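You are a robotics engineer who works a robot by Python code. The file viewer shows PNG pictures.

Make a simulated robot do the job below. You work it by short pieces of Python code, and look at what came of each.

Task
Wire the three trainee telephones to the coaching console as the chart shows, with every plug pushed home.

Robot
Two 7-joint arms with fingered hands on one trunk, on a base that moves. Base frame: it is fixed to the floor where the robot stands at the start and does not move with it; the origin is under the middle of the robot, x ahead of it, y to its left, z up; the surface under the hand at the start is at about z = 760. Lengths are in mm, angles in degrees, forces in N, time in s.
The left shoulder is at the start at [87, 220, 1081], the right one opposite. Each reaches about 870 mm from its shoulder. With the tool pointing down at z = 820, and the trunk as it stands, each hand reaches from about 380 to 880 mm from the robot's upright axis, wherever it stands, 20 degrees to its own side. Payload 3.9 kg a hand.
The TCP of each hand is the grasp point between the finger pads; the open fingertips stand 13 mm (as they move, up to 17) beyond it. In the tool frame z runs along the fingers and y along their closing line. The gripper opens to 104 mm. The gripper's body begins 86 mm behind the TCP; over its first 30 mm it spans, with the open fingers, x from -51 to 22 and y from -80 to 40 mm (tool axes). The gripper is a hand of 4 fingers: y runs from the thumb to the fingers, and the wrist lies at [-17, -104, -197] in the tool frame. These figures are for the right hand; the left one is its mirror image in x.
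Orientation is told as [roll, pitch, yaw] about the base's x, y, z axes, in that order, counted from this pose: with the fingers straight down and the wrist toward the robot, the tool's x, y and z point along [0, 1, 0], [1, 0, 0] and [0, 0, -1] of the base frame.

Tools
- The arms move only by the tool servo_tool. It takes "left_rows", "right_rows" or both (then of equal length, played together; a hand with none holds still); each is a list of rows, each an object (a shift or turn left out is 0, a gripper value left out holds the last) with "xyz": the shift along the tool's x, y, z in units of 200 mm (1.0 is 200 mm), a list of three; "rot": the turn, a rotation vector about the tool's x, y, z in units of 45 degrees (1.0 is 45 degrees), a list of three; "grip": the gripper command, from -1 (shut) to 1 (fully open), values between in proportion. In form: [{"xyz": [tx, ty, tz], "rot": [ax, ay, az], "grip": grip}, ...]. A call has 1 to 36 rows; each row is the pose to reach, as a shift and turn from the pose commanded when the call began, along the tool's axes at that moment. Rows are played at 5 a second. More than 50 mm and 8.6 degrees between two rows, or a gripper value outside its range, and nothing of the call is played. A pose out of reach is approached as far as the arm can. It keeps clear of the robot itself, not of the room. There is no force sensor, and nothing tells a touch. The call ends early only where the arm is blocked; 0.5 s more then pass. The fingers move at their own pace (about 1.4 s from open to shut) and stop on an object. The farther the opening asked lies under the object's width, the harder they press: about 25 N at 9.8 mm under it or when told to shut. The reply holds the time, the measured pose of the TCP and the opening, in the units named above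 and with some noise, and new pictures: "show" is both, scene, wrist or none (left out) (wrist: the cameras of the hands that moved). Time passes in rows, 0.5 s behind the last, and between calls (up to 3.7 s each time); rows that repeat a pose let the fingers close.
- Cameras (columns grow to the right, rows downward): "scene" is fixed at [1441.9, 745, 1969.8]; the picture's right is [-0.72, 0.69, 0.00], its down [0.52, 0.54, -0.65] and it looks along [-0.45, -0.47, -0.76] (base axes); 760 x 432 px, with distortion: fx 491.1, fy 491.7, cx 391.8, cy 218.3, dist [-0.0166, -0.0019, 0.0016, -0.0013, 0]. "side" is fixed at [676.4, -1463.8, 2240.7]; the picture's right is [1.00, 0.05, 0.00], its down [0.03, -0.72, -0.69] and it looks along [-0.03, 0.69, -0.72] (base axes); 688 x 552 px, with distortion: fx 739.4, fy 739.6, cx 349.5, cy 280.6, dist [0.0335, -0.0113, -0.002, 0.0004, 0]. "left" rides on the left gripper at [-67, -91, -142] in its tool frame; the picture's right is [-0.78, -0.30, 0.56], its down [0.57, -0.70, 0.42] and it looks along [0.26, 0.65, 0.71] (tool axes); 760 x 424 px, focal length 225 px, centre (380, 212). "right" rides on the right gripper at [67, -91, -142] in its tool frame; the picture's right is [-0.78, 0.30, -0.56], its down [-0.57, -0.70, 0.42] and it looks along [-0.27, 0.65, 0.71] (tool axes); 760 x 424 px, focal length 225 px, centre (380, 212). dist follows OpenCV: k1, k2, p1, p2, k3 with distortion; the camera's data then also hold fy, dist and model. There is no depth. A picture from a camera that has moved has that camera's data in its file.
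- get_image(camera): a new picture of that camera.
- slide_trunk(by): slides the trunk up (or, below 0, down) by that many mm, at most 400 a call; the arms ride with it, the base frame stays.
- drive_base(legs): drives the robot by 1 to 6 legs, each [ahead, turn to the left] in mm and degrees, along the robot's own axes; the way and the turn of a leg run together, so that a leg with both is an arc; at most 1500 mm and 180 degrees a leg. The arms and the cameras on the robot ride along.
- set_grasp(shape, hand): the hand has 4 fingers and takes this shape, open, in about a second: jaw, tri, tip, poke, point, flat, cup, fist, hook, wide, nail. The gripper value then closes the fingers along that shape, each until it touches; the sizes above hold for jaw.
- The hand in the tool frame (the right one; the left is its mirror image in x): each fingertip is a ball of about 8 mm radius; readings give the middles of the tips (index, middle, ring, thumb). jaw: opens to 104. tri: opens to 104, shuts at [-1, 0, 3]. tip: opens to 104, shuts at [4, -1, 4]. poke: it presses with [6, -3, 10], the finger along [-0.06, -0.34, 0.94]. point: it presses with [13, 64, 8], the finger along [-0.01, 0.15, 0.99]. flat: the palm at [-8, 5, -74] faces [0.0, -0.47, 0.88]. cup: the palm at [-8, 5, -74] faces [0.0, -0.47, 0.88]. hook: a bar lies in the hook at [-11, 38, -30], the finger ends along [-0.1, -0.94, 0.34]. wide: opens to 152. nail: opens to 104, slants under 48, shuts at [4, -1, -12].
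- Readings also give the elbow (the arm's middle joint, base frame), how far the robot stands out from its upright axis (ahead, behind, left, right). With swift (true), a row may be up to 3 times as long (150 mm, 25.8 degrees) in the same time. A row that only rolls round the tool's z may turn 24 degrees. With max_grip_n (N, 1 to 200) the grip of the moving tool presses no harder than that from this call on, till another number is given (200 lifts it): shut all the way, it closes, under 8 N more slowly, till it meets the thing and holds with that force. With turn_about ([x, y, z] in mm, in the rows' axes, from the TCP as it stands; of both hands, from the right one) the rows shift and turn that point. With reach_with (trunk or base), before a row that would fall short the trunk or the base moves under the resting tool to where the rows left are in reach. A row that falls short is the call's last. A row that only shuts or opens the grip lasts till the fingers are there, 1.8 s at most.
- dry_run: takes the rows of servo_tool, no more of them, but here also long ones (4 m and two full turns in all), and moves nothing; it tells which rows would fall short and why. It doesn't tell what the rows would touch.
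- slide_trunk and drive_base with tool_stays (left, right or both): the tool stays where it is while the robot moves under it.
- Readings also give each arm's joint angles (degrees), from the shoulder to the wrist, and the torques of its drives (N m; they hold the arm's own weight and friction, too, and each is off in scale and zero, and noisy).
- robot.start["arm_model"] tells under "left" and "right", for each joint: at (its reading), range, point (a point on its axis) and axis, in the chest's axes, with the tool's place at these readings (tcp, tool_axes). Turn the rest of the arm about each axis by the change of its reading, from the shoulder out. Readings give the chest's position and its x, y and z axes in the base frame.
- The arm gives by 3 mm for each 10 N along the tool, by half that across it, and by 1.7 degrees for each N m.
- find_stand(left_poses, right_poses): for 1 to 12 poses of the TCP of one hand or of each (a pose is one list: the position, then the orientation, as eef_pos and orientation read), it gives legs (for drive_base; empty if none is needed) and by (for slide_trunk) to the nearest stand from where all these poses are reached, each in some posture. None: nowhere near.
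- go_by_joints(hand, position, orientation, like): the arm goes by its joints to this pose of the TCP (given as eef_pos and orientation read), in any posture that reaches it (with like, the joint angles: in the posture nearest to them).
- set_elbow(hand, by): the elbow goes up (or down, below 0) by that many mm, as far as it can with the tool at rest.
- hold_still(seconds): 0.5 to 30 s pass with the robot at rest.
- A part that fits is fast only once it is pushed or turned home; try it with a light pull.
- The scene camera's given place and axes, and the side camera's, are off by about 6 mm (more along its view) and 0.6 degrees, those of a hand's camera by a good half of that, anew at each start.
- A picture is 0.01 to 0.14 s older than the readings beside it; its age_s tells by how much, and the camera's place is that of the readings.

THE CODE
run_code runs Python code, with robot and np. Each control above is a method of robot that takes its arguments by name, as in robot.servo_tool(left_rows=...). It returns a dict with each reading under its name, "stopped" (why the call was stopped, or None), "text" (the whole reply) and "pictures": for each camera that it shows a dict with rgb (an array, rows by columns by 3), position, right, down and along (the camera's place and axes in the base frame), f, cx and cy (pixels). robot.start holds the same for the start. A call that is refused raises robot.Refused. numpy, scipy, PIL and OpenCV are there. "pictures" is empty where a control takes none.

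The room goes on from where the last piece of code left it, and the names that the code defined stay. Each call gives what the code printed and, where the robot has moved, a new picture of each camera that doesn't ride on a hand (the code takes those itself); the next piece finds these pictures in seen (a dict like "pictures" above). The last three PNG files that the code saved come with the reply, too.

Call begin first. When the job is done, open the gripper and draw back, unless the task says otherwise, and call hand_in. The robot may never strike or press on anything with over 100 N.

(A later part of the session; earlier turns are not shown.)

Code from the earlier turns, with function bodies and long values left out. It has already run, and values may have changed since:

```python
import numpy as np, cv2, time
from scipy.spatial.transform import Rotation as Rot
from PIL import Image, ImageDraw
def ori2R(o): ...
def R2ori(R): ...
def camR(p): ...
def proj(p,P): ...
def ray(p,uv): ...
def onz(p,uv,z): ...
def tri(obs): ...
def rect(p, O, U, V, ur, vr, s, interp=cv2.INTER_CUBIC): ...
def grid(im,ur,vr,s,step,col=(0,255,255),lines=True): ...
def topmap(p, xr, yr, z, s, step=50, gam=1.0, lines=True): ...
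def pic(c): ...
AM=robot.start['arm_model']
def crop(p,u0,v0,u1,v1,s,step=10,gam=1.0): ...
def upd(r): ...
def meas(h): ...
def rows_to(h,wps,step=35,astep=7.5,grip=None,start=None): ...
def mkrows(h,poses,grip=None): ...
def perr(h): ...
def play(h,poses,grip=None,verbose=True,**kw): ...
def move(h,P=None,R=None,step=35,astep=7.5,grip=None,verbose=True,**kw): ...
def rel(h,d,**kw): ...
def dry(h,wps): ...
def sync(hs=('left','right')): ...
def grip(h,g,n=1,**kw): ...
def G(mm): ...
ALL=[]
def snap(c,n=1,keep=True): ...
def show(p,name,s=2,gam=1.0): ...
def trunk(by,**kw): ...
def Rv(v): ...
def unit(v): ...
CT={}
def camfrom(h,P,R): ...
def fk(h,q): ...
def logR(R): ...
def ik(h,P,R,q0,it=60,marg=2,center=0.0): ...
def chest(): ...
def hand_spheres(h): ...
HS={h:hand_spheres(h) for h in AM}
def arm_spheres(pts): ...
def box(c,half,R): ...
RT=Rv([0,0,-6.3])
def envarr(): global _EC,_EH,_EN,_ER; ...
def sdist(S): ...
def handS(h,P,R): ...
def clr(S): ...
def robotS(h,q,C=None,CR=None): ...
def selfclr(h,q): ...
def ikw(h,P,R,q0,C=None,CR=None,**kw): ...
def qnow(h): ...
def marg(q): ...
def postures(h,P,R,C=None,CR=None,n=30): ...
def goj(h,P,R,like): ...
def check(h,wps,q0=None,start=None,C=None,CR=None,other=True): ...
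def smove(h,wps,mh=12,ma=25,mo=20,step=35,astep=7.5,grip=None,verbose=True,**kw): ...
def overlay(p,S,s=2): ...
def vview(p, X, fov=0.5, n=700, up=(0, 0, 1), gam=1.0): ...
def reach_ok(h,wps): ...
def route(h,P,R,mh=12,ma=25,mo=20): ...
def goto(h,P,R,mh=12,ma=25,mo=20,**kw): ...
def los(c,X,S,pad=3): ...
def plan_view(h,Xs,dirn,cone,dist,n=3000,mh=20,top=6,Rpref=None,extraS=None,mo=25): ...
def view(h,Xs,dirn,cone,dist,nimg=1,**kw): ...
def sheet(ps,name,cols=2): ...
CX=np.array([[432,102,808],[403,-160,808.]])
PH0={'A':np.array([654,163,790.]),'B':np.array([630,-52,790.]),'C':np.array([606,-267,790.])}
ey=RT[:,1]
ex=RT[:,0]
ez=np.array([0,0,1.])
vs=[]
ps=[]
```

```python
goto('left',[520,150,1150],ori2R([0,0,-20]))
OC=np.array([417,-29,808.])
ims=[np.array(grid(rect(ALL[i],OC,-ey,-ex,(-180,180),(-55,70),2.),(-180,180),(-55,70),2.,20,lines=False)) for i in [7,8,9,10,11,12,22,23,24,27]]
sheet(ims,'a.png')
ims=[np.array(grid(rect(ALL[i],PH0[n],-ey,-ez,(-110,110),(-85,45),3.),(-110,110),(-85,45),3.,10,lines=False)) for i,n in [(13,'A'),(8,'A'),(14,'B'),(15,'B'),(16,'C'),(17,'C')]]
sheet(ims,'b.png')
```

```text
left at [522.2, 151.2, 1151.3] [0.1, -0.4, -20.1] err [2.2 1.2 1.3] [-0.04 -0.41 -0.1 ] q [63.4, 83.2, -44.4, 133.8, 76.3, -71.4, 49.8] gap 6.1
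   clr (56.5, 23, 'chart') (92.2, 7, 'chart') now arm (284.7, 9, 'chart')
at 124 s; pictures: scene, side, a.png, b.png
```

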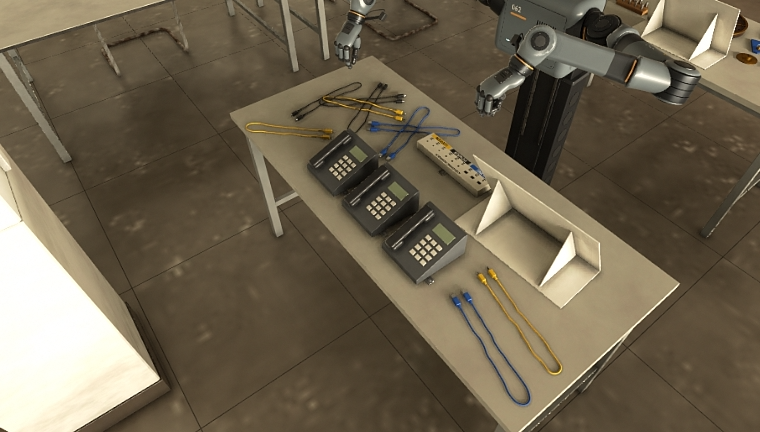

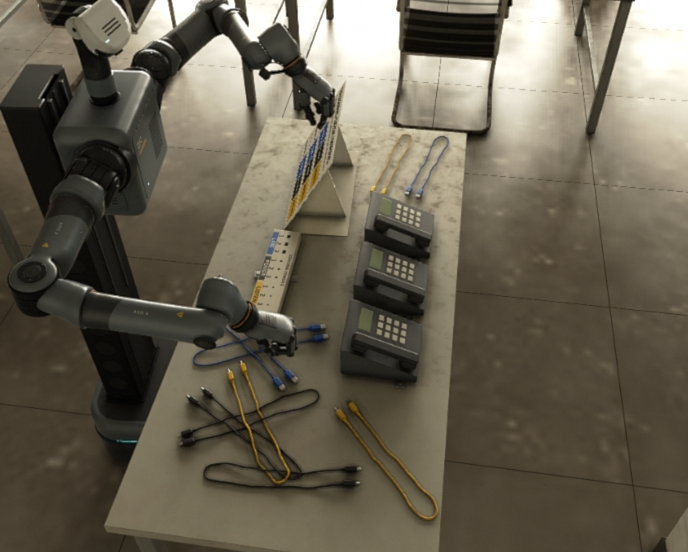

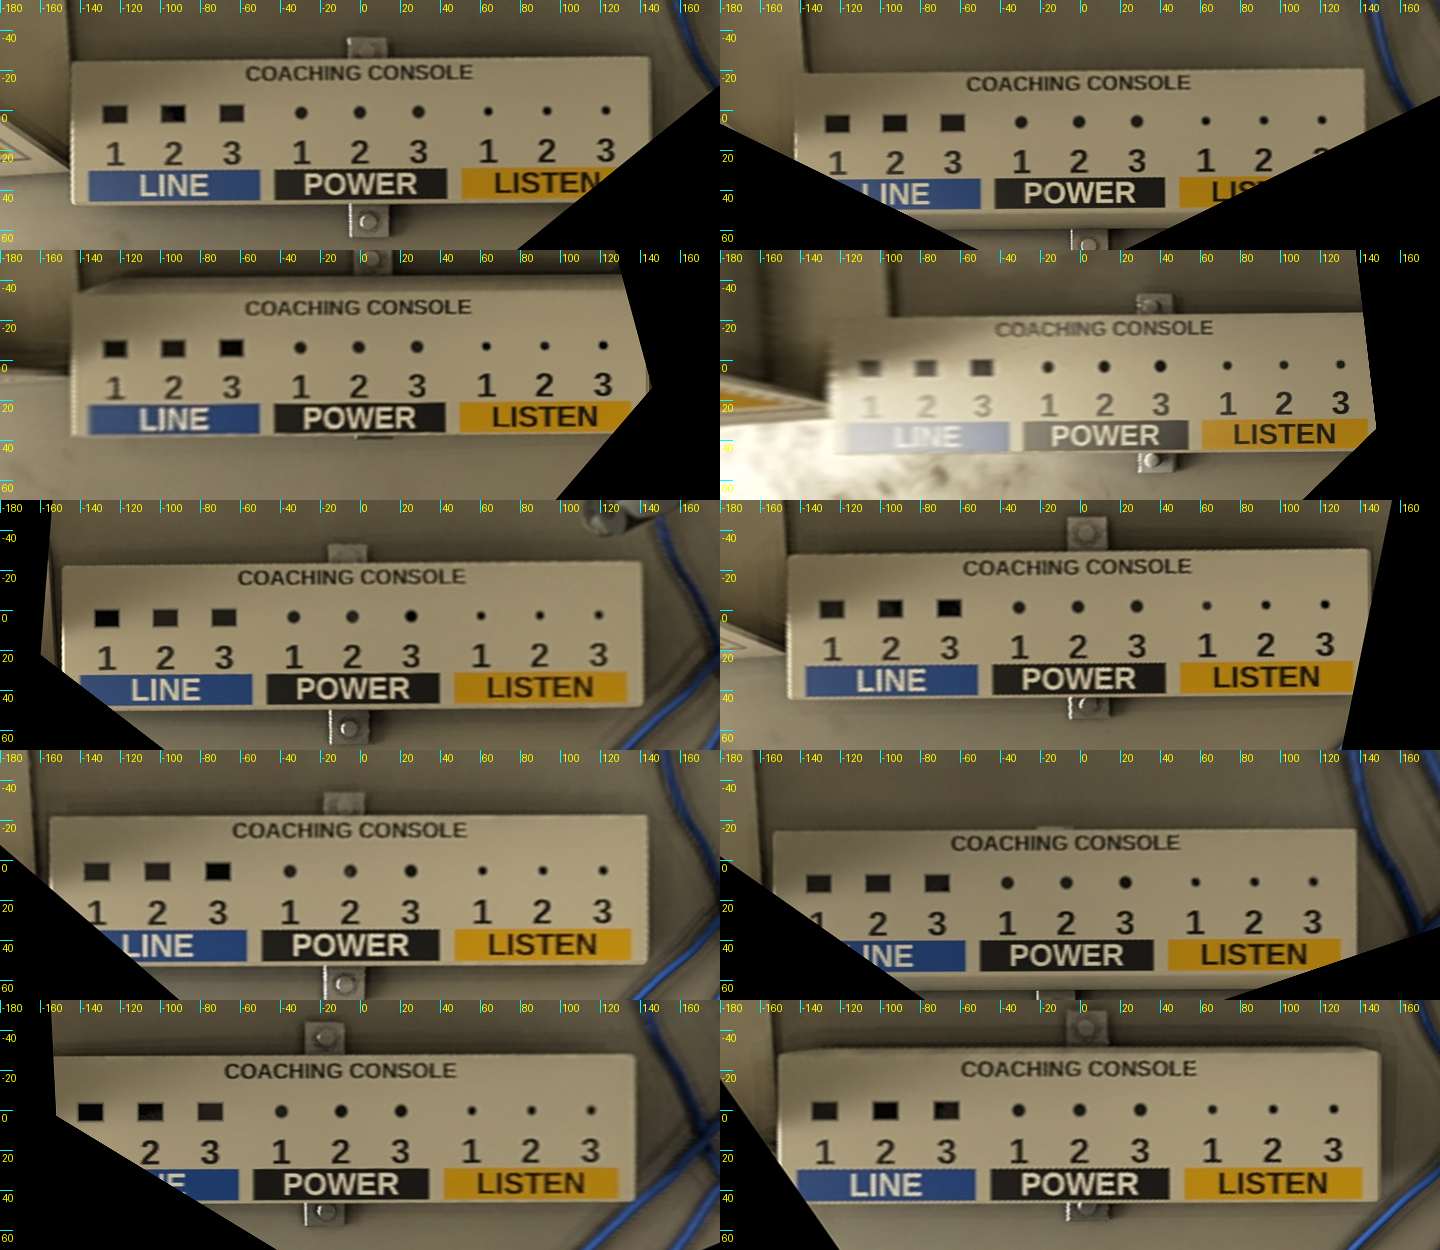

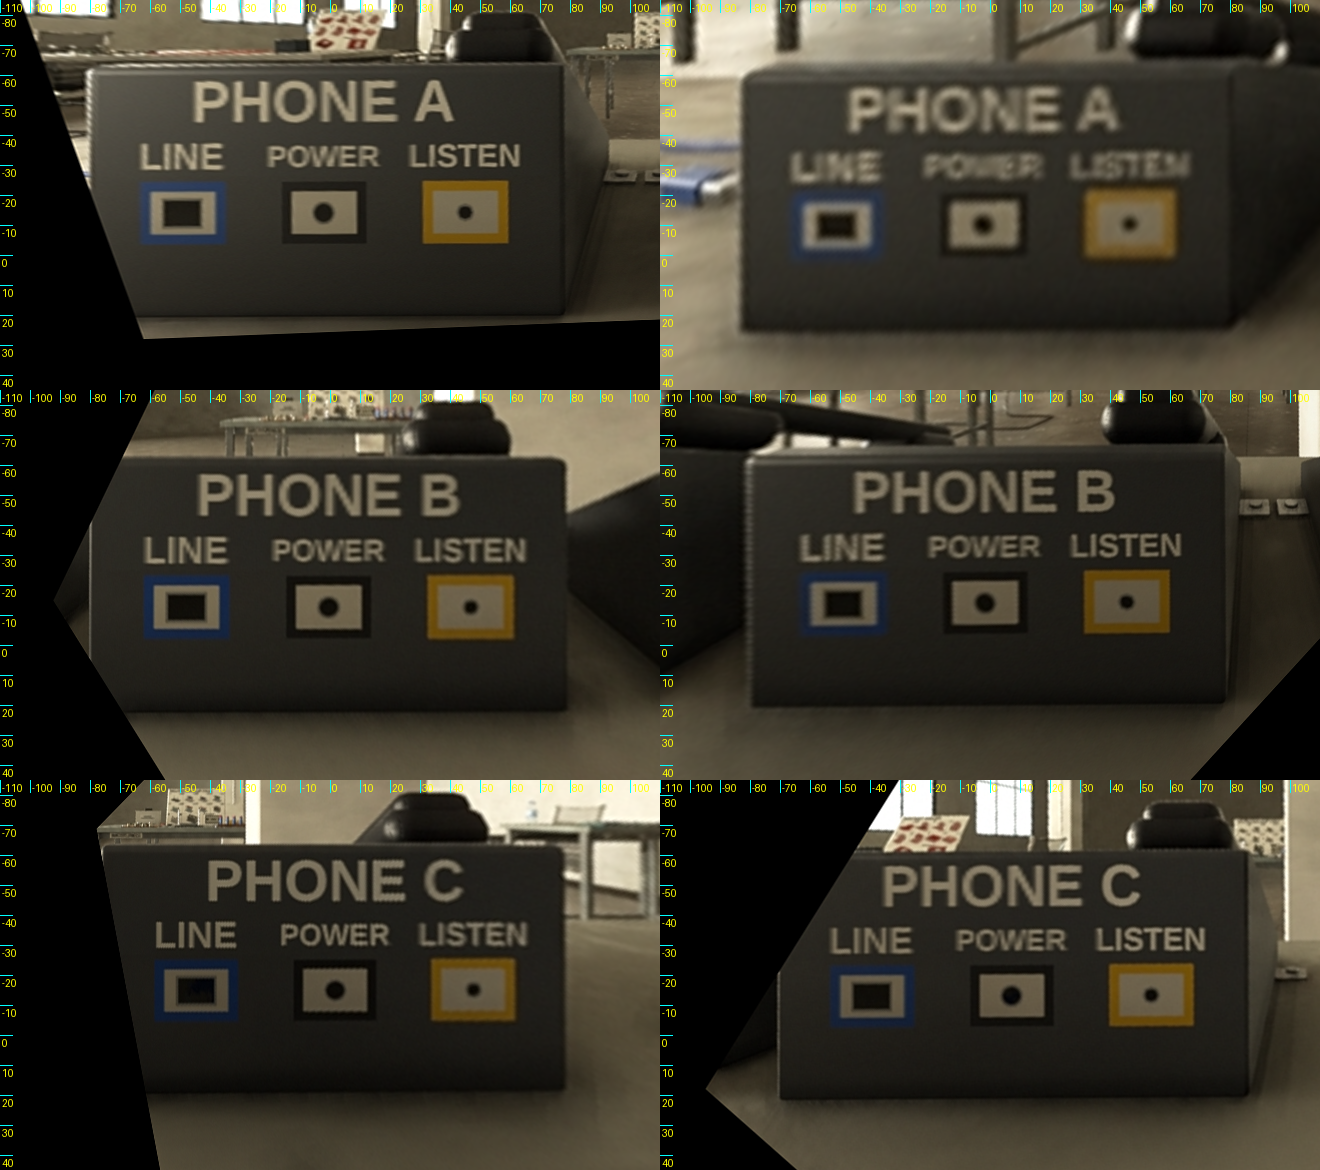

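```python
from scipy import ndimage as ndi
from scipy.optimize import least_squares
def gray(im): return im.astype(np.float32).mean(2)
def blob(p,X,U,V,hu,hv,search=0,s=4,dbg=None):
    # centroid of the dark blob near X in the plane (U,V); window +-hu,+-hv mm
    X=np.array(X,float)
    for it in range(3):
        cs=proj(p,np.array([X+a*hu*U+b*hv*V for a in(-1,1) for b in(-1,1)]))
        if cs[:,0].min()<1 or cs[:,0].max()>758 or cs[:,1].min()<1 or cs[:,1].max()>422: return None
        g=gray(rect(p,X,U,V,(-hu,hu+1.01/s),(-hv,hv+1.01/s),s,cv2.INTER_LINEAR))
        border=np.r_[g[0],g[-1],g[:,0],g[:,-1]]; bg=np.median(border); mn=np.percentile(g,1)
        if mn>0.75*bg: return None
        lo=max(mn+0.25*(bg-mn),0.42*bg if mn<0.3*bg else 0); hi=mn+0.8*(bg-mn)
        w=np.clip((hi-g)/(hi-lo),0,1)
        lab,n=ndi.label(w>0); 
        if n==0: return None
        cy,cx=g.shape[0]//2,g.shape[1]//2
        sums=ndi.sum(w,lab,range(1,n+1)); cm=np.array(ndi.center_of_mass(w,lab,range(1,n+1)))
        k=np.argmax(sums/(1+(np.hypot(cm[:,0]-cy,cm[:,1]-cx)/s/3)**2))
        X=X+U*(cm[k][1]/s-hu)+V*(cm[k][0]/s-hv)
    m=lab==k+1
    if m[0].any() or m[-1].any() or m[:,0].any() or m[:,-1].any(): return None
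    return X,sums[k]/s/s
# rough start: per-image offsets by eye are avoided by a coarse template search
cu=np.array([-122.5,-93.3,-64,-29.3,0,29.3,64,93.3,122.5])
FE={}
for k,u in enumerate(cu):
    nm=['LINE','POWER','LISTEN'][k//3]+str(k%3+1)
    FE[nm]=dict(X=OC-ey*u-ex*1.0+[0,0,4],U=-ey,V=-ex,h=(10,8) if k<3 else (8,8))
    FE['d'+nm]=dict(X=OC-ey*u-ex*21+[0,0,4],U=-ey,V=-ex,h=(10,8))
for n,du in (('A',-2),('B',-1),('C',4)):
    for k,nm in enumerate(['LINE','POWER','LISTEN']):
        FE[n+nm]=dict(X=PH0[n]-ey*(du+(k-1)*47.3)+ez*14,U=-ey,V=-ez,h=(8.5,6) if k==0 else (6.5,5.5))
def coarse(p,ref,O,U,V,ur,vr,m=14,s=2):
    T=gray(rect(ref,O,U,V,ur,vr,s)); I=gray(rect(p,O,U,V,(ur[0]-m,ur[1]+m),(vr[0]-m,vr[1]+m),s))
    r=cv2.matchTemplate(I,T,cv2.TM_CCOEFF_NORMED); j,i=np.unravel_index(r.argmax(),r.shape)
    return U*(i/s-m)+V*(j/s-m),r.max()
OBS=[]
def add_obs(p,nm,X0):
    f=FE[nm]; h=p['cam']; st=p['state']
    S=handS(h,np.array(st[h+'_eef_pos']),ori2R(st[h+'_orientation']))[:-3]
    if not los(p['position'],X0,S,4): return
    b=blob(p,X0,f['U'],f['V'],*f['h'])
    if b is not None: OBS.append((p['id'],nm,proj(p,b[0]),b[1]))
for i in [7,8,9,10,11,12,22,23,24,25,26,27]:
    for nm in FE:
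        if nm[0] in 'LP':
            d,sc=coarse(ALL[i],ALL[7],FE[nm]['X'],-ey,-ex,(-14,14),(-12,24),m=12)
            if sc>0.7: add_obs(ALL[i],nm,FE[nm]['X']+d); add_obs(ALL[i],'d'+nm,FE['d'+nm]['X']+d)
for i,n in [(13,'A'),(8,'A'),(7,'A'),(14,'B'),(15,'B'),(15,'A'),(11,'B'),(8,'B'),(16,'C'),(17,'C'),(20,'C'),(26,'B'),(22,'C'),(23,'C')]:
    for nm in ['LINE','POWER','LISTEN']:
        d,sc=coarse(ALL[i],ALL[13],FE['A'+nm]['X'],-ey,-ez,(-14,14),(-12,12),m=12) if n=='A' else (None,None)
        T=gray(rect(ALL[13],FE['A'+nm]['X'],-ey,-ez,(-14,14),(-12,12),2)); m=14
        I=gray(rect(ALL[i],FE[n+nm]['X'],-ey,-ez,(-14-m,14+m),(-12-m,12+m),2))
        r=cv2.matchTemplate(I,T,cv2.TM_CCOEFF_NORMED); j,k=np.unravel_index(r.argmax(),r.shape)
        if r.max()>0.7: add_obs(ALL[i],n+nm,FE[n+nm]['X']-ey*(k/2-m)-ez*(j/2-m))
from collections import Counter
print(Counter(o[0] for o in OBS)); print(Counter(o[1] for o in OBS))
def basepose(p,mode):
    h=p['cam']; st=p['state']
    if mode=='cam': return p['raw'] if 'raw' in p else (p['position'],camR(p))
    if mode=='eef': P=np.array(st[h+'_eef_pos']);R=ori2R(st[h+'_orientation'])
    if mode=='fk':
        P,R,_,_=fk(h,st[h+'_joint angles']); C=np.array(st['chest position']);CR=np.array(st['chest axes']).T; P=C+CR@P;R=CR@R
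    return P+R@CT[h][0],CT[h][1]@R.T
def BA(mode,intr=True,sp=None,verbose=True):
    names=sorted(set(o[1] for o in OBS)); ids=sorted(set(o[0] for o in OBS)); B={i:basepose(ALL[i],mode) for i in ids}
    ni=np.array([names.index(o[1]) for o in OBS]); ii=np.array([ids.index(o[0]) for o in OBS]); uv=np.array([o[2] for o in OBS])
    hi=np.array([0 if ALL[i]['cam']=='left' else 1 for i in ids]); Bp=np.array([B[i][0] for i in ids]);BM=np.array([B[i][1] for i in ids])
    X0=np.array([FE[n]['X'] for n in names]); nn=len(names)
    def res(x,raw=False):
        c=x[:20].reshape(2,10)[hi]; X=X0+x[20:20+3*nn].reshape(-1,3); e=x[20+3*nn:].reshape(-1,6) if sp else np.zeros((len(ids),6))
        M=Rot.from_rotvec(np.radians(c[:,3:6]+e[:,3:])).as_matrix()@BM; pos=Bp+np.einsum('nij,ni->nj',BM,c[:,:3])+e[:,:3]
        Q=np.einsum('nij,nj->ni',M[ii],X[ni]-pos[ii]); xy=Q[:,:2]/Q[:,2:]; cc=c[ii]
        pr=(224.7+cc[:,6:7])*xy*(1+cc[:,9:10]/1000*(xy**2).sum(1,keepdims=True))+[380,212]+cc[:,7:9]
        if raw: return pr-uv
        pri=x[:20].reshape(2,10)/np.array([5,5,5,.6,.6,.6]+([2,2,2,5] if intr else [1e-3,1,1,1e-3]))
        return np.r_[(pr-uv).ravel()/0.15,pri.ravel(),(e/np.array([sp[0]]*3+[sp[1]]*3)).ravel() if sp else [],x[20:20+3*nn]/100]
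    r=least_squares(res,np.zeros(20+3*nn+(6*len(ids) if sp else 0)),loss='soft_l1',f_scale=3)
    E=res(r.x,True)
    if verbose: print(mode,'rms',np.sqrt((E**2).mean()),'med',np.median(np.abs(E)));print(r.x[:20].reshape(2,10))
    return r.x,dict(zip(names,X0+r.x[20:20+3*nn].reshape(-1,3))),E,ids
for mode in ['cam','eef','fk']: out=BA(mode)
```

```text
Counter({11: 21, 8: 20, 7: 19, 9: 18, 12: 18, 22: 18, 23: 18, 26: 18, 27: 18, 24: 15, 25: 14, 10: 8, 15: 6, 13: 3, 14: 3, 16: 3, 17: 3, 20: 3})
Counter({'POWER2': 12, 'dPOWER2': 12, 'POWER3': 12, 'dPOWER3': 12, 'LISTEN1': 12, 'dLISTEN1': 12, 'LISTEN2': 12, 'LINE2': 11, 'POWER1': 11, 'dPOWER1': 11, 'dLISTEN2': 11, 'dLINE2': 10, 'LINE3': 10, 'dLINE3': 10, 'LINE1': 8, 'LISTEN3': 8, 'dLINE1': 7, 'dLISTEN3': 7, 'BPOWER': 5, 'BLISTEN': 5, 'CPOWER': 5, 'CLISTEN': 5, 'APOWER': 4, 'ALISTEN': 4, 'BLINE': 4, 'ALINE': 3, 'CLINE': 3})
cam rms 6.296229776476185 med 0.4331717943716882
[[-1.35 -2.02  0.61 -0.1  -0.34 -0.05 -0.08  1.16 -1.34 -0.61]
 [ 2.41  3.28 -5.67  0.62  0.83 -0.48 -0.27 -2.2   3.98  7.98]]
eef rms 6.311289174364192 med 0.32601930098996945
[[ 0.86 -1.26  5.7  -0.49  0.28  0.18 -0.7  -1.76 -1.62 -4.03]
 [-0.58  4.96 -0.96  0.04  0.12 -0.5  -1.79 -1.79  1.68  0.89]]
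fk rms 6.1928920499632785 med 0.33148721013121474
[[ 1.98 -4.23  3.03 -0.23  0.63 -0.11  0.28 -1.99 -2.62 -4.05]
 [-1.09  4.22 -4.63 -0.3  -0.11 -0.07  0.51 -1.6  -1.14  5.24]]
at 124 s; pictures: none, as the robot has not moved
```

```python
x,PT,E,ids=BA('eef',sp=(1,0.15))
bad=[k for k in range(len(OBS)) if np.abs(E[k]).max()>1.0]
print([(OBS[k][0],OBS[k][1],E[k].round(1).tolist()) for k in bad])
OBS=[o for k,o in enumerate(OBS) if k not in bad]
for mode in ['cam','eef','fk']:
    BA(mode,intr=False)
    x,PT,E,ids=BA(mode,intr=False,sp=(1,0.1))
    e=x[-6*len(ids):].reshape(-1,6); print('  per-view rms',np.sqrt((e**2).mean(0)))
x,PT,E,ids=BA('cam',intr=True,sp=(1,0.1))
for i,e in zip(ids,x[-6*len(ids):].reshape(-1,6)): print(i,e)
for k,v in PT.items():
    if k[0]!='d': print(k,v)
```

```text
eef rms 1.0356418215850893 med 0.039757956477160405
[[-1.31 -3.49  2.61 -0.21 -0.22  0.03  0.51 -0.71 -1.92  0.01]
 [ 3.    2.93 -4.25  0.12  0.21 -0.17 -1.22  0.81 -0.9   0.1 ]]
[(10, 'POWER2', [0.9, 2.0]), (10, 'dPOWER2', [-3.7, -0.4]), (10, 'POWER3', [-4.2, 10.3]), (10, 'dPOWER3', [-10.7, 8.4]), (10, 'LISTEN1', [5.2, -5.9]), (10, 'dLISTEN1', [2.3, -7.4]), (10, 'dLISTEN2', [-2.9, -0.3]), (25, 'POWER3', [-0.3, 3.3]), (25, 'dPOWER3', [-0.6, 3.3])]
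cam rms 5.820388013165486 med 0.4127428426665176
[[-1.94 -1.83  0.37 -0.08 -0.37 -0.02  0.    0.95 -0.96 -0.  ]
 [ 2.46  2.75 -6.35  0.61  0.14 -0.39 -0.    0.42  3.55  0.  ]]
cam rms 0.047413060027095846 med 0.019041907739168806
[[-1.42 -1.01  1.42 -0.12 -0.1   0.1   0.   -0.21 -0.6  -0.  ]
 [ 1.04  2.21 -6.05 -0.09 -0.07 -0.29 -0.   -0.3  -0.15 -0.  ]]
  per-view rms [0.65 7.19 0.65 0.03 0.03 0.06]
eef rms 5.805782555020342 med 0.2994190551620761
[[ 0.68 -1.08  5.05 -0.38  0.06  0.16  0.   -0.92 -0.86 -0.  ]
 [-0.36  4.76 -2.69 -0.   -0.12 -0.42 -0.   -0.6   1.61  0.  ]]
eef rms 0.04780306183011854 med 0.018649863950834344
[[-0.68 -1.59  3.66 -0.18 -0.16  0.02  0.   -0.25 -0.57 -0.  ]
 [ 0.94  3.11 -4.94 -0.07 -0.08 -0.25 -0.   -0.16 -0.44  0.  ]]
  per-view rms [0.85 7.14 0.71 0.03 0.05 0.06]
fk rms 5.7361758693950184 med 0.31976871346037683
[[ 2.08 -3.93  3.55 -0.25  0.16 -0.12  0.    0.16 -2.2  -0.  ]
 [-0.29  4.55 -4.4  -0.28 -0.41 -0.18 -0.    0.26 -1.05  0.  ]]
fk rms 0.045912414251625774 med 0.01706345279167465
[[-0.76 -2.03  3.58 -0.2  -0.14  0.04 -0.   -0.29 -0.56  0.  ]
 [ 0.67  4.06 -4.65 -0.1  -0.11 -0.19 -0.   -0.18 -0.66  0.  ]]
  per-view rms [0.64 7.08 0.53 0.03 0.03 0.04]
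cam rms 0.04722543414585185 med 0.02012077607960805
[[-1.48 -0.97  1.4  -0.16 -0.04  0.12 -0.05 -0.42 -0.76 -0.57]
 [ 1.07  2.12 -5.57 -0.03 -0.06 -0.27 -0.55 -0.38  0.04 -0.57]]
7 [-0.25  0.64  0.45 -0.04  0.01  0.  ]
8 [-0.13 -0.07  0.18  0.04 -0.05  0.05]
9 [-0.59 -0.82  0.64 -0.04  0.06  0.02]
10 [ 0.69  0.17  0.15 -0.   -0.02  0.01]
11 [ 0.84 -1.01 -0.78 -0.01  0.    0.01]
12 [-0.3  -0.16 -0.29  0.06 -0.01 -0.09]
13 [-0.41  0.03  0.44 -0.04  0.    0.  ]
14 [ 0.35  0.31  0.59 -0.06 -0.01  0.03]
15 [-0.04 -0.51 -0.03  0.05 -0.01 -0.04]
16 [-0.73  0.25 -0.32  0.   -0.    0.02]
17 [ 0.26 -0.1   0.43  0.01 -0.02 -0.04]
20 [-0.17  0.04 -1.04  0.02  0.05  0.02]
22 [-0.35 -0.77 -0.29 -0.03  0.    0.08]
23 [-0.2  -1.59  0.3  -0.01 -0.01 -0.01]
24 [-0.89 -0.79  1.13 -0.01  0.01  0.09]
25 [ 1.85 30.25  0.09  0.02  0.07 -0.15]
26 [ 0.72  0.57 -1.58 -0.   -0.05 -0.02]
27 [-0.39  0.54 -0.19  0.02 -0.03  0.01]
ALINE [661.48 217.35 800.11]
ALISTEN [651.17 118.67 800.06]
APOWER [656.29 168.03 800.13]
BLINE [638.73  -0.34 800.18]
BLISTEN [628.96 -99.5  799.66]
BPOWER [633.81 -49.82 799.96]
CLINE [ 616.08 -219.39  800.15]
CLISTEN [ 605.91 -318.57  799.93]
CPOWER [ 611.01 -268.92  800.03]
LINE1 [429.94 105.77 795.11]
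LINE2 [426.48  74.05 795.14]
LINE3 [423.07  42.37 795.1 ]
LISTEN1 [408.32 -96.27 794.95]
LISTEN2 [ 404.95 -128.01  794.92]
LISTEN3 [ 401.58 -159.77  794.87]
POWER1 [419.06   4.77 795.13]
POWER2 [415.7  -26.91 795.02]
POWER3 [412.34 -58.6  795.01]
at 124 s; pictures: none, as the robot has not moved
```

```python
OBS=[o for o in OBS if o[0] not in (25,10)]
for mode in ['cam','eef','fk']:
    x,PT,E,ids=BA(mode,intr=False,sp=(1,0.05))
    e=x[-6*len(ids):].reshape(-1,6); print('  per-view rms',np.sqrt((e**2).mean(0)), 'len',np.linalg.norm(PT['LINE1']-PT['LISTEN3']),np.linalg.norm(PT['LINE1']-PT['LINE3']),np.linalg.norm(PT['BLINE']-PT['BLISTEN']),np.linalg.norm(PT['APOWER']-PT['CPOWER']),PT['POWER2'],PT['BPOWER'])
for p in ALL[3:]:
    h=p['cam'];a=basepose(p,'cam');b=basepose(p,'eef');c=basepose(p,'fk')
    print(p['id'],h,'eef-cam',b[0]-a[0],np.degrees(logR(b[1].T@a[1])),'fk-cam',c[0]-a[0],np.degrees(logR(c[1].T@a[1])),p['state']['chest position'])
```

```text
cam rms 0.03087428710754463 med 0.018687395879524615
[[-0.96 -1.1   1.44 -0.12 -0.05  0.14  0.   -0.31 -0.45 -0.  ]
 [ 0.42  2.38 -5.88 -0.06 -0.06 -0.27 -0.   -0.68  0.2  -0.  ]]
  per-view rms [0.43 0.49 0.68 0.02 0.01 0.03] len 268.27844891334195 64.07784043539831 99.83146729335408 439.5064667083189 [415.92 -26.65 793.67] [634.5  -49.69 799.34]
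eef rms 0.029892779646410326 med 0.01777295913296939
[[-0.2  -1.54  3.72 -0.22 -0.17  0.06  0.   -0.35 -0.38 -0.  ]
 [ 0.48  3.18 -4.87 -0.05 -0.11 -0.23  0.   -0.39 -0.29  0.  ]]
  per-view rms [0.47 0.53 0.78 0.02 0.01 0.02] len 267.9480930165972 63.96094384759453 99.76072099949918 438.86225995996926 [416.5  -26.69 792.61] [634.71 -49.99 798.36]
fk rms 0.02691192389183181 med 0.014394834323709915
[[-0.16 -2.33  3.31 -0.17 -0.15  0.06 -0.   -0.34 -0.36  0.  ]
 [ 0.31  4.53 -4.77 -0.1  -0.11 -0.18 -0.   -0.44 -0.47  0.  ]]
  per-view rms [0.49 0.64 0.54 0.02 0.01 0.01] len 267.9733411224345 64.11567224288723 99.7570579039061 439.95120893728347 [415.99 -27.47 792.52] [633.96 -50.56 798.53]
3 left eef-cam [-1.81  0.97 -1.23] [-0.04  0.1   0.2 ] fk-cam [-2.27  1.77 -1.31] [0.03 0.1  0.14] [-1.0, 0.1, 1222.4]
4 left eef-cam [-0.76  1.21 -2.72] [-0.05  0.07  0.24] fk-cam [-2.43  1.62 -1.76] [-0.07  0.03  0.1 ] [-0.7, 0.1, 1222.1]
5 left eef-cam [-2.06  0.81 -1.92] [-0.05  0.09  0.24] fk-cam [-2.98  0.94 -3.83] [0.   0.01 0.08] [-1.5, -0.7, 1220.0]
6 left eef-cam [-2.96  0.61 -2.32] [-0.06  0.09  0.19] fk-cam [-2.73  0.22 -2.99] [-0.05  0.07  0.03] [0.2, -1.7, 1219.4]
7 right eef-cam [0.4  1.07 1.3 ] [ 0.15 -0.02 -0.06] fk-cam [-0.61  1.75  1.08] [ 0.1  -0.23 -0.01] [-0.2, 0.6, 1222.2]
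8 right eef-cam [-0.95 -0.5   0.21] [ 0.   -0.17 -0.07] fk-cam [-0.55  1.2  -0.26] [-0.02 -0.18  0.02] [0.2, 0.9, 1222.1]
9 right eef-cam [-0.25 -1.38  0.11] [ 0.05 -0.1   0.1 ] fk-cam [-0.65 -0.45  2.15] [ 0.    0.02 -0.03] [0.6, -0.0, 1221.2]
10 right eef-cam [-0.17 -0.49  0.24] [ 0.08 -0.04 -0.03] fk-cam [ 0.4  -0.54  0.97] [ 0.05 -0.12 -0.14] [0.3, -0.4, 1221.4]
11 right eef-cam [ 1.64  0.49 -1.06] [ 0.08 -0.14 -0.01] fk-cam [ 2.1   0.6  -1.53] [ 0.06 -0.13 -0.05] [0.7, 0.3, 1222.9]
12 right eef-cam [-1.68  0.6  -1.5 ] [ 0.02 -0.15 -0.18] fk-cam [-1.13  1.79 -0.14] [ 0.07 -0.07 -0.23] [0.1, 0.8, 1221.4]
13 right eef-cam [-0.45  1.43 -1.53] [ 0.09 -0.04  0.16] fk-cam [-1.71  2.17 -1.17] [ 0.   -0.11  0.2 ] [0.0, 0.7, 1221.9]
14 right eef-cam [1.12 1.99 1.18] [-0.12 -0.09  0.13] fk-cam [0.51 0.39 2.07] [-0.2  -0.08  0.09] [0.3, -0.9, 1224.4]
15 right eef-cam [ 0.75 -0.03 -2.3 ] [ 0.14 -0.07  0.16] fk-cam [-1.72  0.54 -3.23] [ 0.16 -0.04  0.03] [0.1, -0.1, 1221.8]
16 right eef-cam [-1.32  1.42 -0.39] [-0.06 -0.06 -0.01] fk-cam [-0.73  1.58  0.13] [-0.06 -0.1  -0.02] [0.1, -0.1, 1221.8]
17 right eef-cam [-1.23  1.53 -2.24] [-0.   -0.2  -0.02] fk-cam [-0.37  1.48 -0.23] [ 0.05 -0.21  0.05] [0.2, -0.2, 1221.5]
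18 right eef-cam [-0.62  1.63 -0.99] [-0.01 -0.12 -0.07] fk-cam [-0.56  1.12 -0.39] [-0.07 -0.12 -0.09] [-0.0, -0.2, 1221.5]
19 right eef-cam [-1.5  -2.39 -1.6 ] [0.08 0.12 0.05] fk-cam [-2.5  -1.85 -1.69] [ 0.06  0.13 -0.01] [-0.3, 0.1, 1222.3]
20 right eef-cam [-0.16  2.09 -1.14] [-0.01 -0.1  -0.02] fk-cam [-0.31  1.63 -2.03] [-0.01 -0.15 -0.04] [0.0, -0.1, 1222.3]
21 right eef-cam [-1.12  0.59 -1.86] [ 0.07 -0.05  0.04] fk-cam [-0.45  0.63 -1.05] [ 0.05 -0.04 -0.07] [0.1, -0.4, 1222.1]
22 left eef-cam [-0.11  0.62  0.22] [ 0.12 -0.09  0.09] fk-cam [-0.52  1.52 -0.31] [0.07 0.04 0.24] [0.2, -0.1, 1223.8]
23 left eef-cam [-1.65  1.03  0.14] [ 0.02 -0.05  0.1 ] fk-cam [-1.35  0.57 -0.4 ] [0.04 0.02 0.12] [0.6, 0.3, 1222.6]
24 left eef-cam [-0.56  1.54  1.36] [-0.15 -0.14  0.15] fk-cam [0.1  1.09 2.73] [-0.09 -0.15  0.11] [0.5, -0.4, 1222.8]
25 left eef-cam [-1.21  2.15 -1.36] [-0.03  0.08 -0.03] fk-cam [-0.5   2.16 -1.97] [-0.07 -0.01  0.07] [-0.0, 0.1, 1221.6]
26 left eef-cam [ 0.3  -0.82  0.  ] [0.1  0.02 0.09] fk-cam [ 0.07 -1.08 -1.15] [ 0.02 -0.05  0.11] [0.6, -2.0, 1221.8]
27 left eef-cam [0.27 1.54 0.81] [ 0.11 -0.05  0.08] fk-cam [-1.23  1.23 -0.32] [ 0.07 -0.06  0.01] [-0.6, -0.5, 1219.1]
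at 124 s; pictures: none, as the robot has not moved
```

```python
def avgpose(p):
    B=[basepose(p,m) for m in ('cam','eef','fk')]
    return np.mean([b[0] for b in B],0),Rot.from_matrix([b[1] for b in B]).mean().as_matrix()
names=sorted(set(o[1] for o in OBS)); ids=sorted(set(o[0] for o in OBS))
B={i:avgpose(ALL[i]) for i in ids}
CU={'LINE1':134,'LINE2':102,'LINE3':70,'POWER1':32,'POWER2':0,'POWER3':-32,'LISTEN1':-70,'LISTEN2':-102,'LISTEN3':-134}
PU={'LINE':50,'POWER':0,'LISTEN':-50}
ni=np.array([names.index(o[1]) for o in OBS]); ii=np.array([ids.index(o[0]) for o in OBS]); uv=np.array([o[2] for o in OBS])
hi=np.array([0 if ALL[i]['cam']=='left' else 1 for i in ids]); Bp=np.array([B[i][0] for i in ids]);BM=np.array([B[i][1] for i in ids])
def world(w):
    X={}; Rc=Rv([0,0,w[3]])
    for k,(n,u) in enumerate(CU.items()):
        X[n]=w[:3]+Rc[:,1]*u; X['d'+n]=X[n]+Rc@[w[17+2*k]-22,w[18+2*k],0]
    for k,n in enumerate('ABC'):
        Rp=Rv([0,0,w[5+4*k+2]])
        for m,u in PU.items(): X[n+m]=np.r_[w[5+4*k:7+4*k],w[4]]+Rp[:,1]*u
    return X
w0=np.r_[416,-27,793,-6,798.5,656,168,-6,0,634,-50,-6,0,611,-269,-6,0,np.zeros(18)]
def res(x,raw=False):
    c=x[:12].reshape(2,6)[hi]; Wd=world(w0+x[12:47]); X=np.array([Wd[n] for n in names]); e=x[47:].reshape(-1,6)
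    M=Rot.from_rotvec(np.radians(c[:,3:6]+e[:,3:])).as_matrix()@BM; pos=Bp+np.einsum('nij,ni->nj',BM,c[:,:3])+e[:,:3]
    Q=np.einsum('nij,nj->ni',M[ii],X[ni]-pos[ii]); pr=224.7*Q[:,:2]/Q[:,2:]+[379.5,211.5]
    if raw: return pr-uv
    return np.r_[(pr-uv).ravel()/0.06,(x[:12].reshape(2,6)/[5,5,5,.6,.6,.6]).ravel(),(e/[.5,.5,.5,.06,.06,.06]).ravel(),x[12:47]/20]
r=least_squares(res,np.zeros(47+6*len(ids)),loss='soft_l1',f_scale=3); x=r.x; E=res(x,True)
print('rms',np.sqrt((E**2).mean()),'per view',np.sqrt((x[47:].reshape(-1,6)**2).mean(0))); print(x[:12].reshape(2,6)); w=w0+x[12:47]; print(w)
HE={'left':x[:6],'right':x[6:12]}; WP=world(w)
# true camera in tool
CTT={h:(CT[h][0]+CT[h][1].T@HE[h][:3],Rv(HE[h][3:])@CT[h][1]) for h in HE}; print(CTT)
def setcam(p,pos,M):
    p['position']=np.array(pos);p['right'],p['down'],p['along']=M; p['cx']=379.5;p['cy']=211.5;p['f']=224.7
def calib(p):
    if p['cam'] not in HE: return p
    if 'raw' not in p: p['raw']=(p['position'].copy(),camR(p))
    pos,M=avgpose(p); c=HE[p['cam']]; setcam(p,pos+M.T@c[:3],Rv(c[3:])@M); p['cal']=(p['position'].copy(),camR(p)); return p
for p in ALL: calib(p)
for i,e in zip(ids,x[47:].reshape(-1,6)):
    p=ALL[i]; c=HE[p['cam']]; setcam(p,p['position']+e[:3],Rv(c[3:]+e[3:])@B[i][1])
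def toolpose(p):
    h=p['cam']; R=camR(p).T@CTT[h][1]; return p['position']-R@CTT[h][0],R
RT=Rv([0,0,w[3]]); ex,ey=RT[:,0],RT[:,1]
PAN={'con':dict(O=WP['POWER2'],U=-ey,V=-ex,ur=(-162,162),vr=(-32,52))}
for k,n in enumerate('ABC'): PAN[n]=dict(O=WP[n+'POWER'],U=-Rv([0,0,w[7+4*k]])[:,1],V=-ez,ur=(-90,90),vr=(-56,44))
def tex(n,idl,s=4):
    pn=PAN[n]; acc=0;wsum=0
    for i in idl:
        p=ALL[i]; im=rect(p,pn['O'],pn['U'],pn['V'],pn['ur'],pn['vr'],s).astype(float)
        q=dict(p); q['rgb']=np.pad(np.ones((420,756),np.float32),2); m=rect(q,pn['O'],pn['U'],pn['V'],pn['ur'],pn['vr'],s,cv2.INTER_NEAREST)
        m=cv2.GaussianBlur(cv2.erode(m,np.ones((21,21))),(0,0),4)*m
        acc=acc+im*m[...,None]; wsum=wsum+m[...,None]
    pn['tex']=(acc/np.maximum(wsum,1e-6)).clip(0,255).astype(np.uint8); pn['s']=s
    return np.array(grid(pn['tex'],pn['ur'],pn['vr'],s,10,lines=False))
t=[tex('con',[7,9,11,12]),tex('A',[13]),tex('B',[14,15]),tex('C',[16,17])]
Image.fromarray(t[0]).save('a.png'); sheet(t[1:],'b.png')
```

```text
rms 0.05130266451091551 per view [0.32 0.44 0.44 0.06 0.04 0.09]
[[-1.68 -2.13  2.53 -0.07 -0.39  0.11]
 [ 1.1   3.02 -5.67 -0.04  0.12 -0.21]]
[ 415.4   -26.9   793.78   -6.07  798.2   657.03  168.82   -6.08    0.    633.88  -49.97   -6.07   -0.    610.79 -268.84   -6.02    0.     -0.35    0.07
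    0.07   -0.05    0.21   -0.54   -0.2     0.01    0.09    0.12    0.33   -0.45   -0.25    0.13    0.22    0.18    0.35   -0.41]
{'left': (array([ -65.84,  -88.67, -143.44]), array([[-0.78, -0.3 ,  0.55],
       [ 0.57, -0.7 ,  0.43],
       [ 0.26,  0.65,  0.72]])), 'right': (array([  67.58,  -96.2 , -147.01]), array([[-0.78,  0.29, -0.55],
       [-0.57, -0.7 ,  0.43],
       [-0.26,  0.65,  0.71]]))}
at 124 s; pictures: a.png, b.png
```

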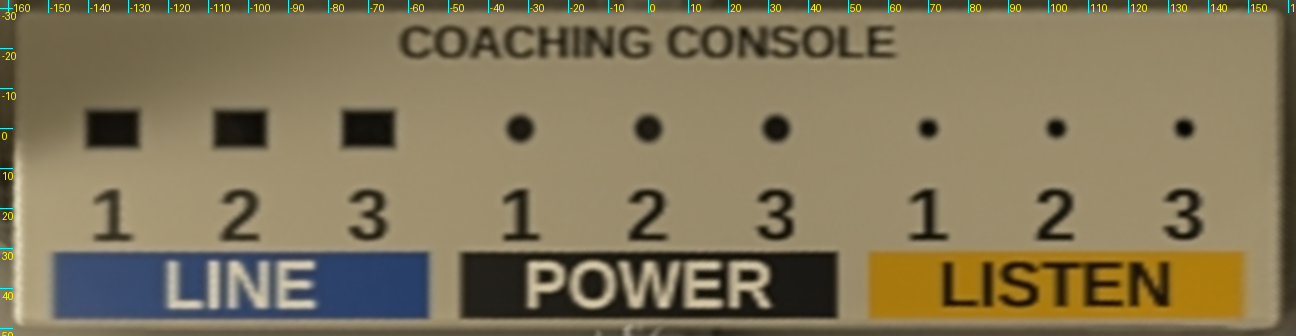

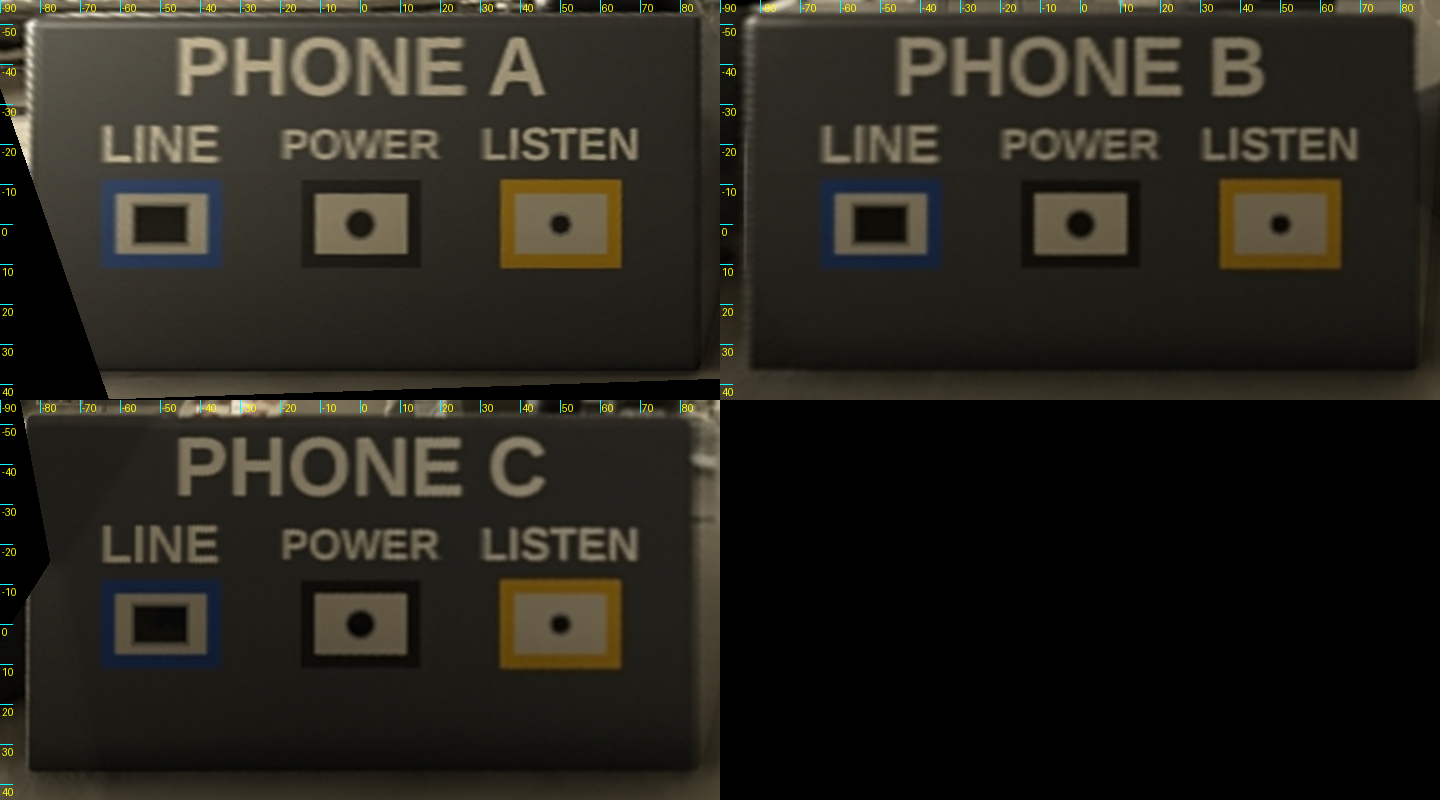

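```python
ZT=761.7
PATCH={'con':[(-u,22,9,8) for u in CU.values()]+[(-u,0,9,7) for u in CU.values()]+[(u,-21,8,6.5) for u in range(-56,60,14)]+[(u,39,9,9) for u in (-147,-116,-102,-88,-51,-25,-12,0,12,25,51,80,94,108,122,147)],
       }
for n in 'ABC': PATCH[n]=[(u,-39,9,9.5) for u in (-40,-26,-12,2,16,39)]+[(u,-20,8,7) for u in (-58,-44,-13,0,13,37,50,62)]+[(u+du,dv,6,6) for u in (-50,0,50) for du in (-11,11) for dv in (-7,7)]+[(u,0,9,7) for u in (-50,0,50)]
def stateS(p):
    st=p['state']; C=np.array(st['chest position']);CR=np.array(st['chest axes']).T; out=[]
    for h in AM:
        S=robotS(h,st[h+'_joint angles'],C,CR)
        if h==p['cam']: S=S[:len(HS[h])-6]
        out.append(S)
    return np.vstack(out)
def match_patches(p,m=4,pans=None,thr=0.88):
    S=stateS(p); out=[]
    for n in (pans or PAN):
        pn=PAN[n]; N=np.cross(pn['V'],pn['U']); s=pn['s']; Tg=gray(pn['tex'])
        for u,v,hu,hv in PATCH[n]:
            X=pn['O']+u*pn['U']+v*pn['V']; d=p['position']-X; L=np.linalg.norm(d)
            if d@N/L<0.22: continue
            cs=proj(p,np.array([X+a*(hu+1)*pn['U']+b*(hv+1)*pn['V'] for a in(-1,1) for b in(-1,1)]))
            if cs[:,0].min()<1 or cs[:,0].max()>758 or cs[:,1].min()<1 or cs[:,1].max()>422: continue
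            if not los(p['position'],X,S,2): continue
            J=np.array([cs[2]-cs[0],cs[1]-cs[0]]).T/[2*(hu+1),2*(hv+1)]; sv=np.linalg.svd(J)[1]
            if sv[1]<0.3: continue
            i0=int(round((u-hu-pn['ur'][0])*s)); j0=int(round((v-hv-pn['vr'][0])*s)); T=Tg[j0:j0+int(2*hv*s),i0:i0+int(2*hu*s)]
            sg=np.sqrt(np.maximum((0.6/np.linalg.norm(J,axis=0))**2-0.25,0.01))*s
            T=cv2.GaussianBlur(Tg[max(j0-12,0):j0+T.shape[0]+12,max(i0-12,0):i0+T.shape[1]+12],(0,0),sigmaX=sg[0],sigmaY=sg[1])[j0-max(j0-12,0):,i0-max(i0-12,0):][:T.shape[0],:T.shape[1]]
            I=gray(rect(p,X,pn['U'],pn['V'],(-hu-m,hu+m),(-hv-m,hv+m),s))
            r=cv2.matchTemplate(I,np.ascontiguousarray(T),cv2.TM_CCOEFF_NORMED); j,i=np.unravel_index(r.argmax(),r.shape)
            if r[j,i]<thr or min(i,j)==0 or j==r.shape[0]-1 or i==r.shape[1]-1: continue
            di=0.5*(r[j,i-1]-r[j,i+1])/(r[j,i-1]-2*r[j,i]+r[j,i+1]-1e-9); dj=0.5*(r[j-1,i]-r[j+1,i])/(r[j-1,i]-2*r[j,i]+r[j+1,i]-1e-9)
            out.append((X,proj(p,X+pn['U']*((i+di)/s-m)+pn['V']*((j+dj)/s-m)),n,r[j,i]))
    return out
def localize(p,verbose=True,sp=(0.8,0.08),m0=5,pans=None):
    calib(p); pos0,M0=p['cal']; x=np.zeros(6); p['loc']=0
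    for m in (m0,2.5):
        ms=match_patches(p,m,pans)
        if len(ms)<3:
            setcam(p,pos0,M0)
            if verbose: print('loc',p['id'],p['cam'],'no features')
            return p
        X=np.array([a[0] for a in ms]); uv=np.array([a[1] for a in ms])
        def pr(x):
            Q=(X-pos0-x[:3])@(Rv(x[3:])@M0).T; return 224.7*Q[:,:2]/Q[:,2:]+[379.5,211.5]-uv
        r=least_squares(lambda x:np.r_[pr(x).ravel()/0.15,x[:3]/sp[0],x[3:]/sp[1]],x,loss='soft_l1',f_scale=2)
        r=least_squares(lambda x:np.r_[np.sign(pr(x)).ravel()*np.sqrt(4*np.log1p((pr(x).ravel()/0.3)**2)),x[:3]/sp[0],x[3:]/sp[1]],r.x); x=r.x
        setcam(p,pos0+x[:3],Rv(x[3:])@M0)
    e=np.linalg.norm(pr(x),axis=1); p['loc']=int((e<0.5).sum())
    if verbose: print('loc',p['id'],p['cam'],dict(Counter(a[2] for a,k in zip(ms,e) if k<0.5)),'out',int((e>=0.5).sum()),'med %.2f'%np.median(e),'d',x)
    return p
t0=time.time()
for p in ALL: localize(p)
print(time.time()-t0)
ims=[]
for i,(xc,yc) in [(16,(530,-240)),(18,(470,-400)),(19,(470,-400)),(20,(325,-365)),(21,(265,-450)),(27,(520,-240))]:
    ims.append(np.array(topmap(ALL[i],(xc-40,xc+40),(yc-45,yc+45),ZT+7,6,10,gam=0.7,lines=False)))
sheet(ims,'a.png',3)
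```

```text
loc 0 left no features
loc 1 right {'con': 30, 'A': 18, 'B': 26} out 2 med 0.09 d [0.73 0.06 0.29 0.12 0.01 0.03]
loc 2 left {'con': 43} out 0 med 0.07 d [ 0.62 -1.11 -0.13 -0.01  0.09  0.08]
loc 3 left {'B': 13, 'C': 9} out 1 med 0.14 d [ 0.92 -0.32 -0.14  0.04  0.16  0.05]
loc 4 left {'B': 11, 'C': 8} out 3 med 0.16 d [ 0.57 -0.41 -0.33  0.04  0.12  0.07]
loc 5 left {'B': 13, 'C': 8} out 1 med 0.15 d [ 0.96 -0.19 -0.03  0.04  0.15  0.08]
loc 6 left {'B': 12, 'C': 7} out 3 med 0.13 d [ 0.47 -0.37 -0.56  0.05  0.1   0.04]
loc 7 right {'con': 39, 'A': 27, 'B': 16, 'C': 2} out 0 med 0.06 d [ 0.17  0.49  0.16  0.07 -0.02  0.01]
loc 8 right {'con': 32, 'A': 29, 'B': 25, 'C': 3} out 0 med 0.10 d [0.23 0.21 0.78 0.14 0.   0.02]
loc 9 right {'con': 42, 'B': 13} out 0 med 0.08 d [-0.21  0.03  0.01 -0.17  0.04 -0.18]
loc 10 right {'con': 40, 'B': 9} out 0 med 0.12 d [ 0.07  0.44 -0.37 -0.1  -0.04 -0.25]
loc 11 right {'con': 42, 'B': 29} out 0 med 0.07 d [ 0.46 -0.49  0.1   0.06  0.04  0.1 ]
loc 12 right {'con': 42, 'A': 10, 'C': 5} out 3 med 0.04 d [ 0.54 -0.23  0.48 -0.05  0.05 -0.1 ]
loc 13 right {'A': 29} out 0 med 0.00 d [-0.21 -0.07  0.15  0.02 -0.01 -0.03]
loc 14 right {'B': 29, 'C': 23} out 0 med 0.07 d [-0.13  0.36 -0.78  0.01 -0.07  0.15]
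loc 15 right {'A': 26, 'B': 29} out 0 med 0.07 d [-0.01 -0.2  -0.41 -0.06 -0.07 -0.09]
loc 16 right {'C': 29} out 0 med 0.05 d [-0.36 -0.21 -0.76 -0.03 -0.07  0.08]
loc 17 right {'C': 29} out 0 med 0.05 d [ 0.58 -0.24  0.28  0.02 -0.01 -0.02]
loc 18 right no features
loc 19 right {'C': 17} out 0 med 0.11 d [ 0.08  0.73  0.09 -0.07 -0.12 -0.07]
loc 20 right {'B': 1, 'C': 28} out 0 med 0.06 d [-0.4  -0.01 -0.89 -0.05  0.06  0.03]
loc 21 right {'C': 10} out 0 med 0.13 d [ 0.11  0.33 -0.06 -0.02  0.    0.  ]
loc 22 left {'con': 39, 'A': 5, 'B': 13, 'C': 29} out 0 med 0.08 d [-0.43 -0.47  0.09  0.04  0.01  0.05]
loc 23 left {'con': 36, 'A': 5, 'B': 26, 'C': 29} out 1 med 0.12 d [-0.31 -1.07  0.42  0.09  0.06 -0.04]
loc 24 left {'con': 36, 'B': 6, 'C': 7} out 0 med 0.08 d [-0.2   0.01  0.13 -0.09  0.02  0.13]
loc 25 left {'con': 39, 'A': 9, 'B': 15, 'C': 8} out 1 med 0.16 d [-0.16 -0.58  0.22  0.09  0.07  0.2 ]
loc 26 left {'con': 39, 'A': 4, 'B': 28} out 1 med 0.07 d [-0.15  1.08 -0.36 -0.    0.04 -0.22]
loc 27 left {'con': 42, 'A': 6, 'B': 3, 'C': 13} out 0 med 0.07 d [-0.04  0.51  0.19 -0.06  0.06 -0.03]
13.180335998535156
at 124 s; pictures: a.png
```

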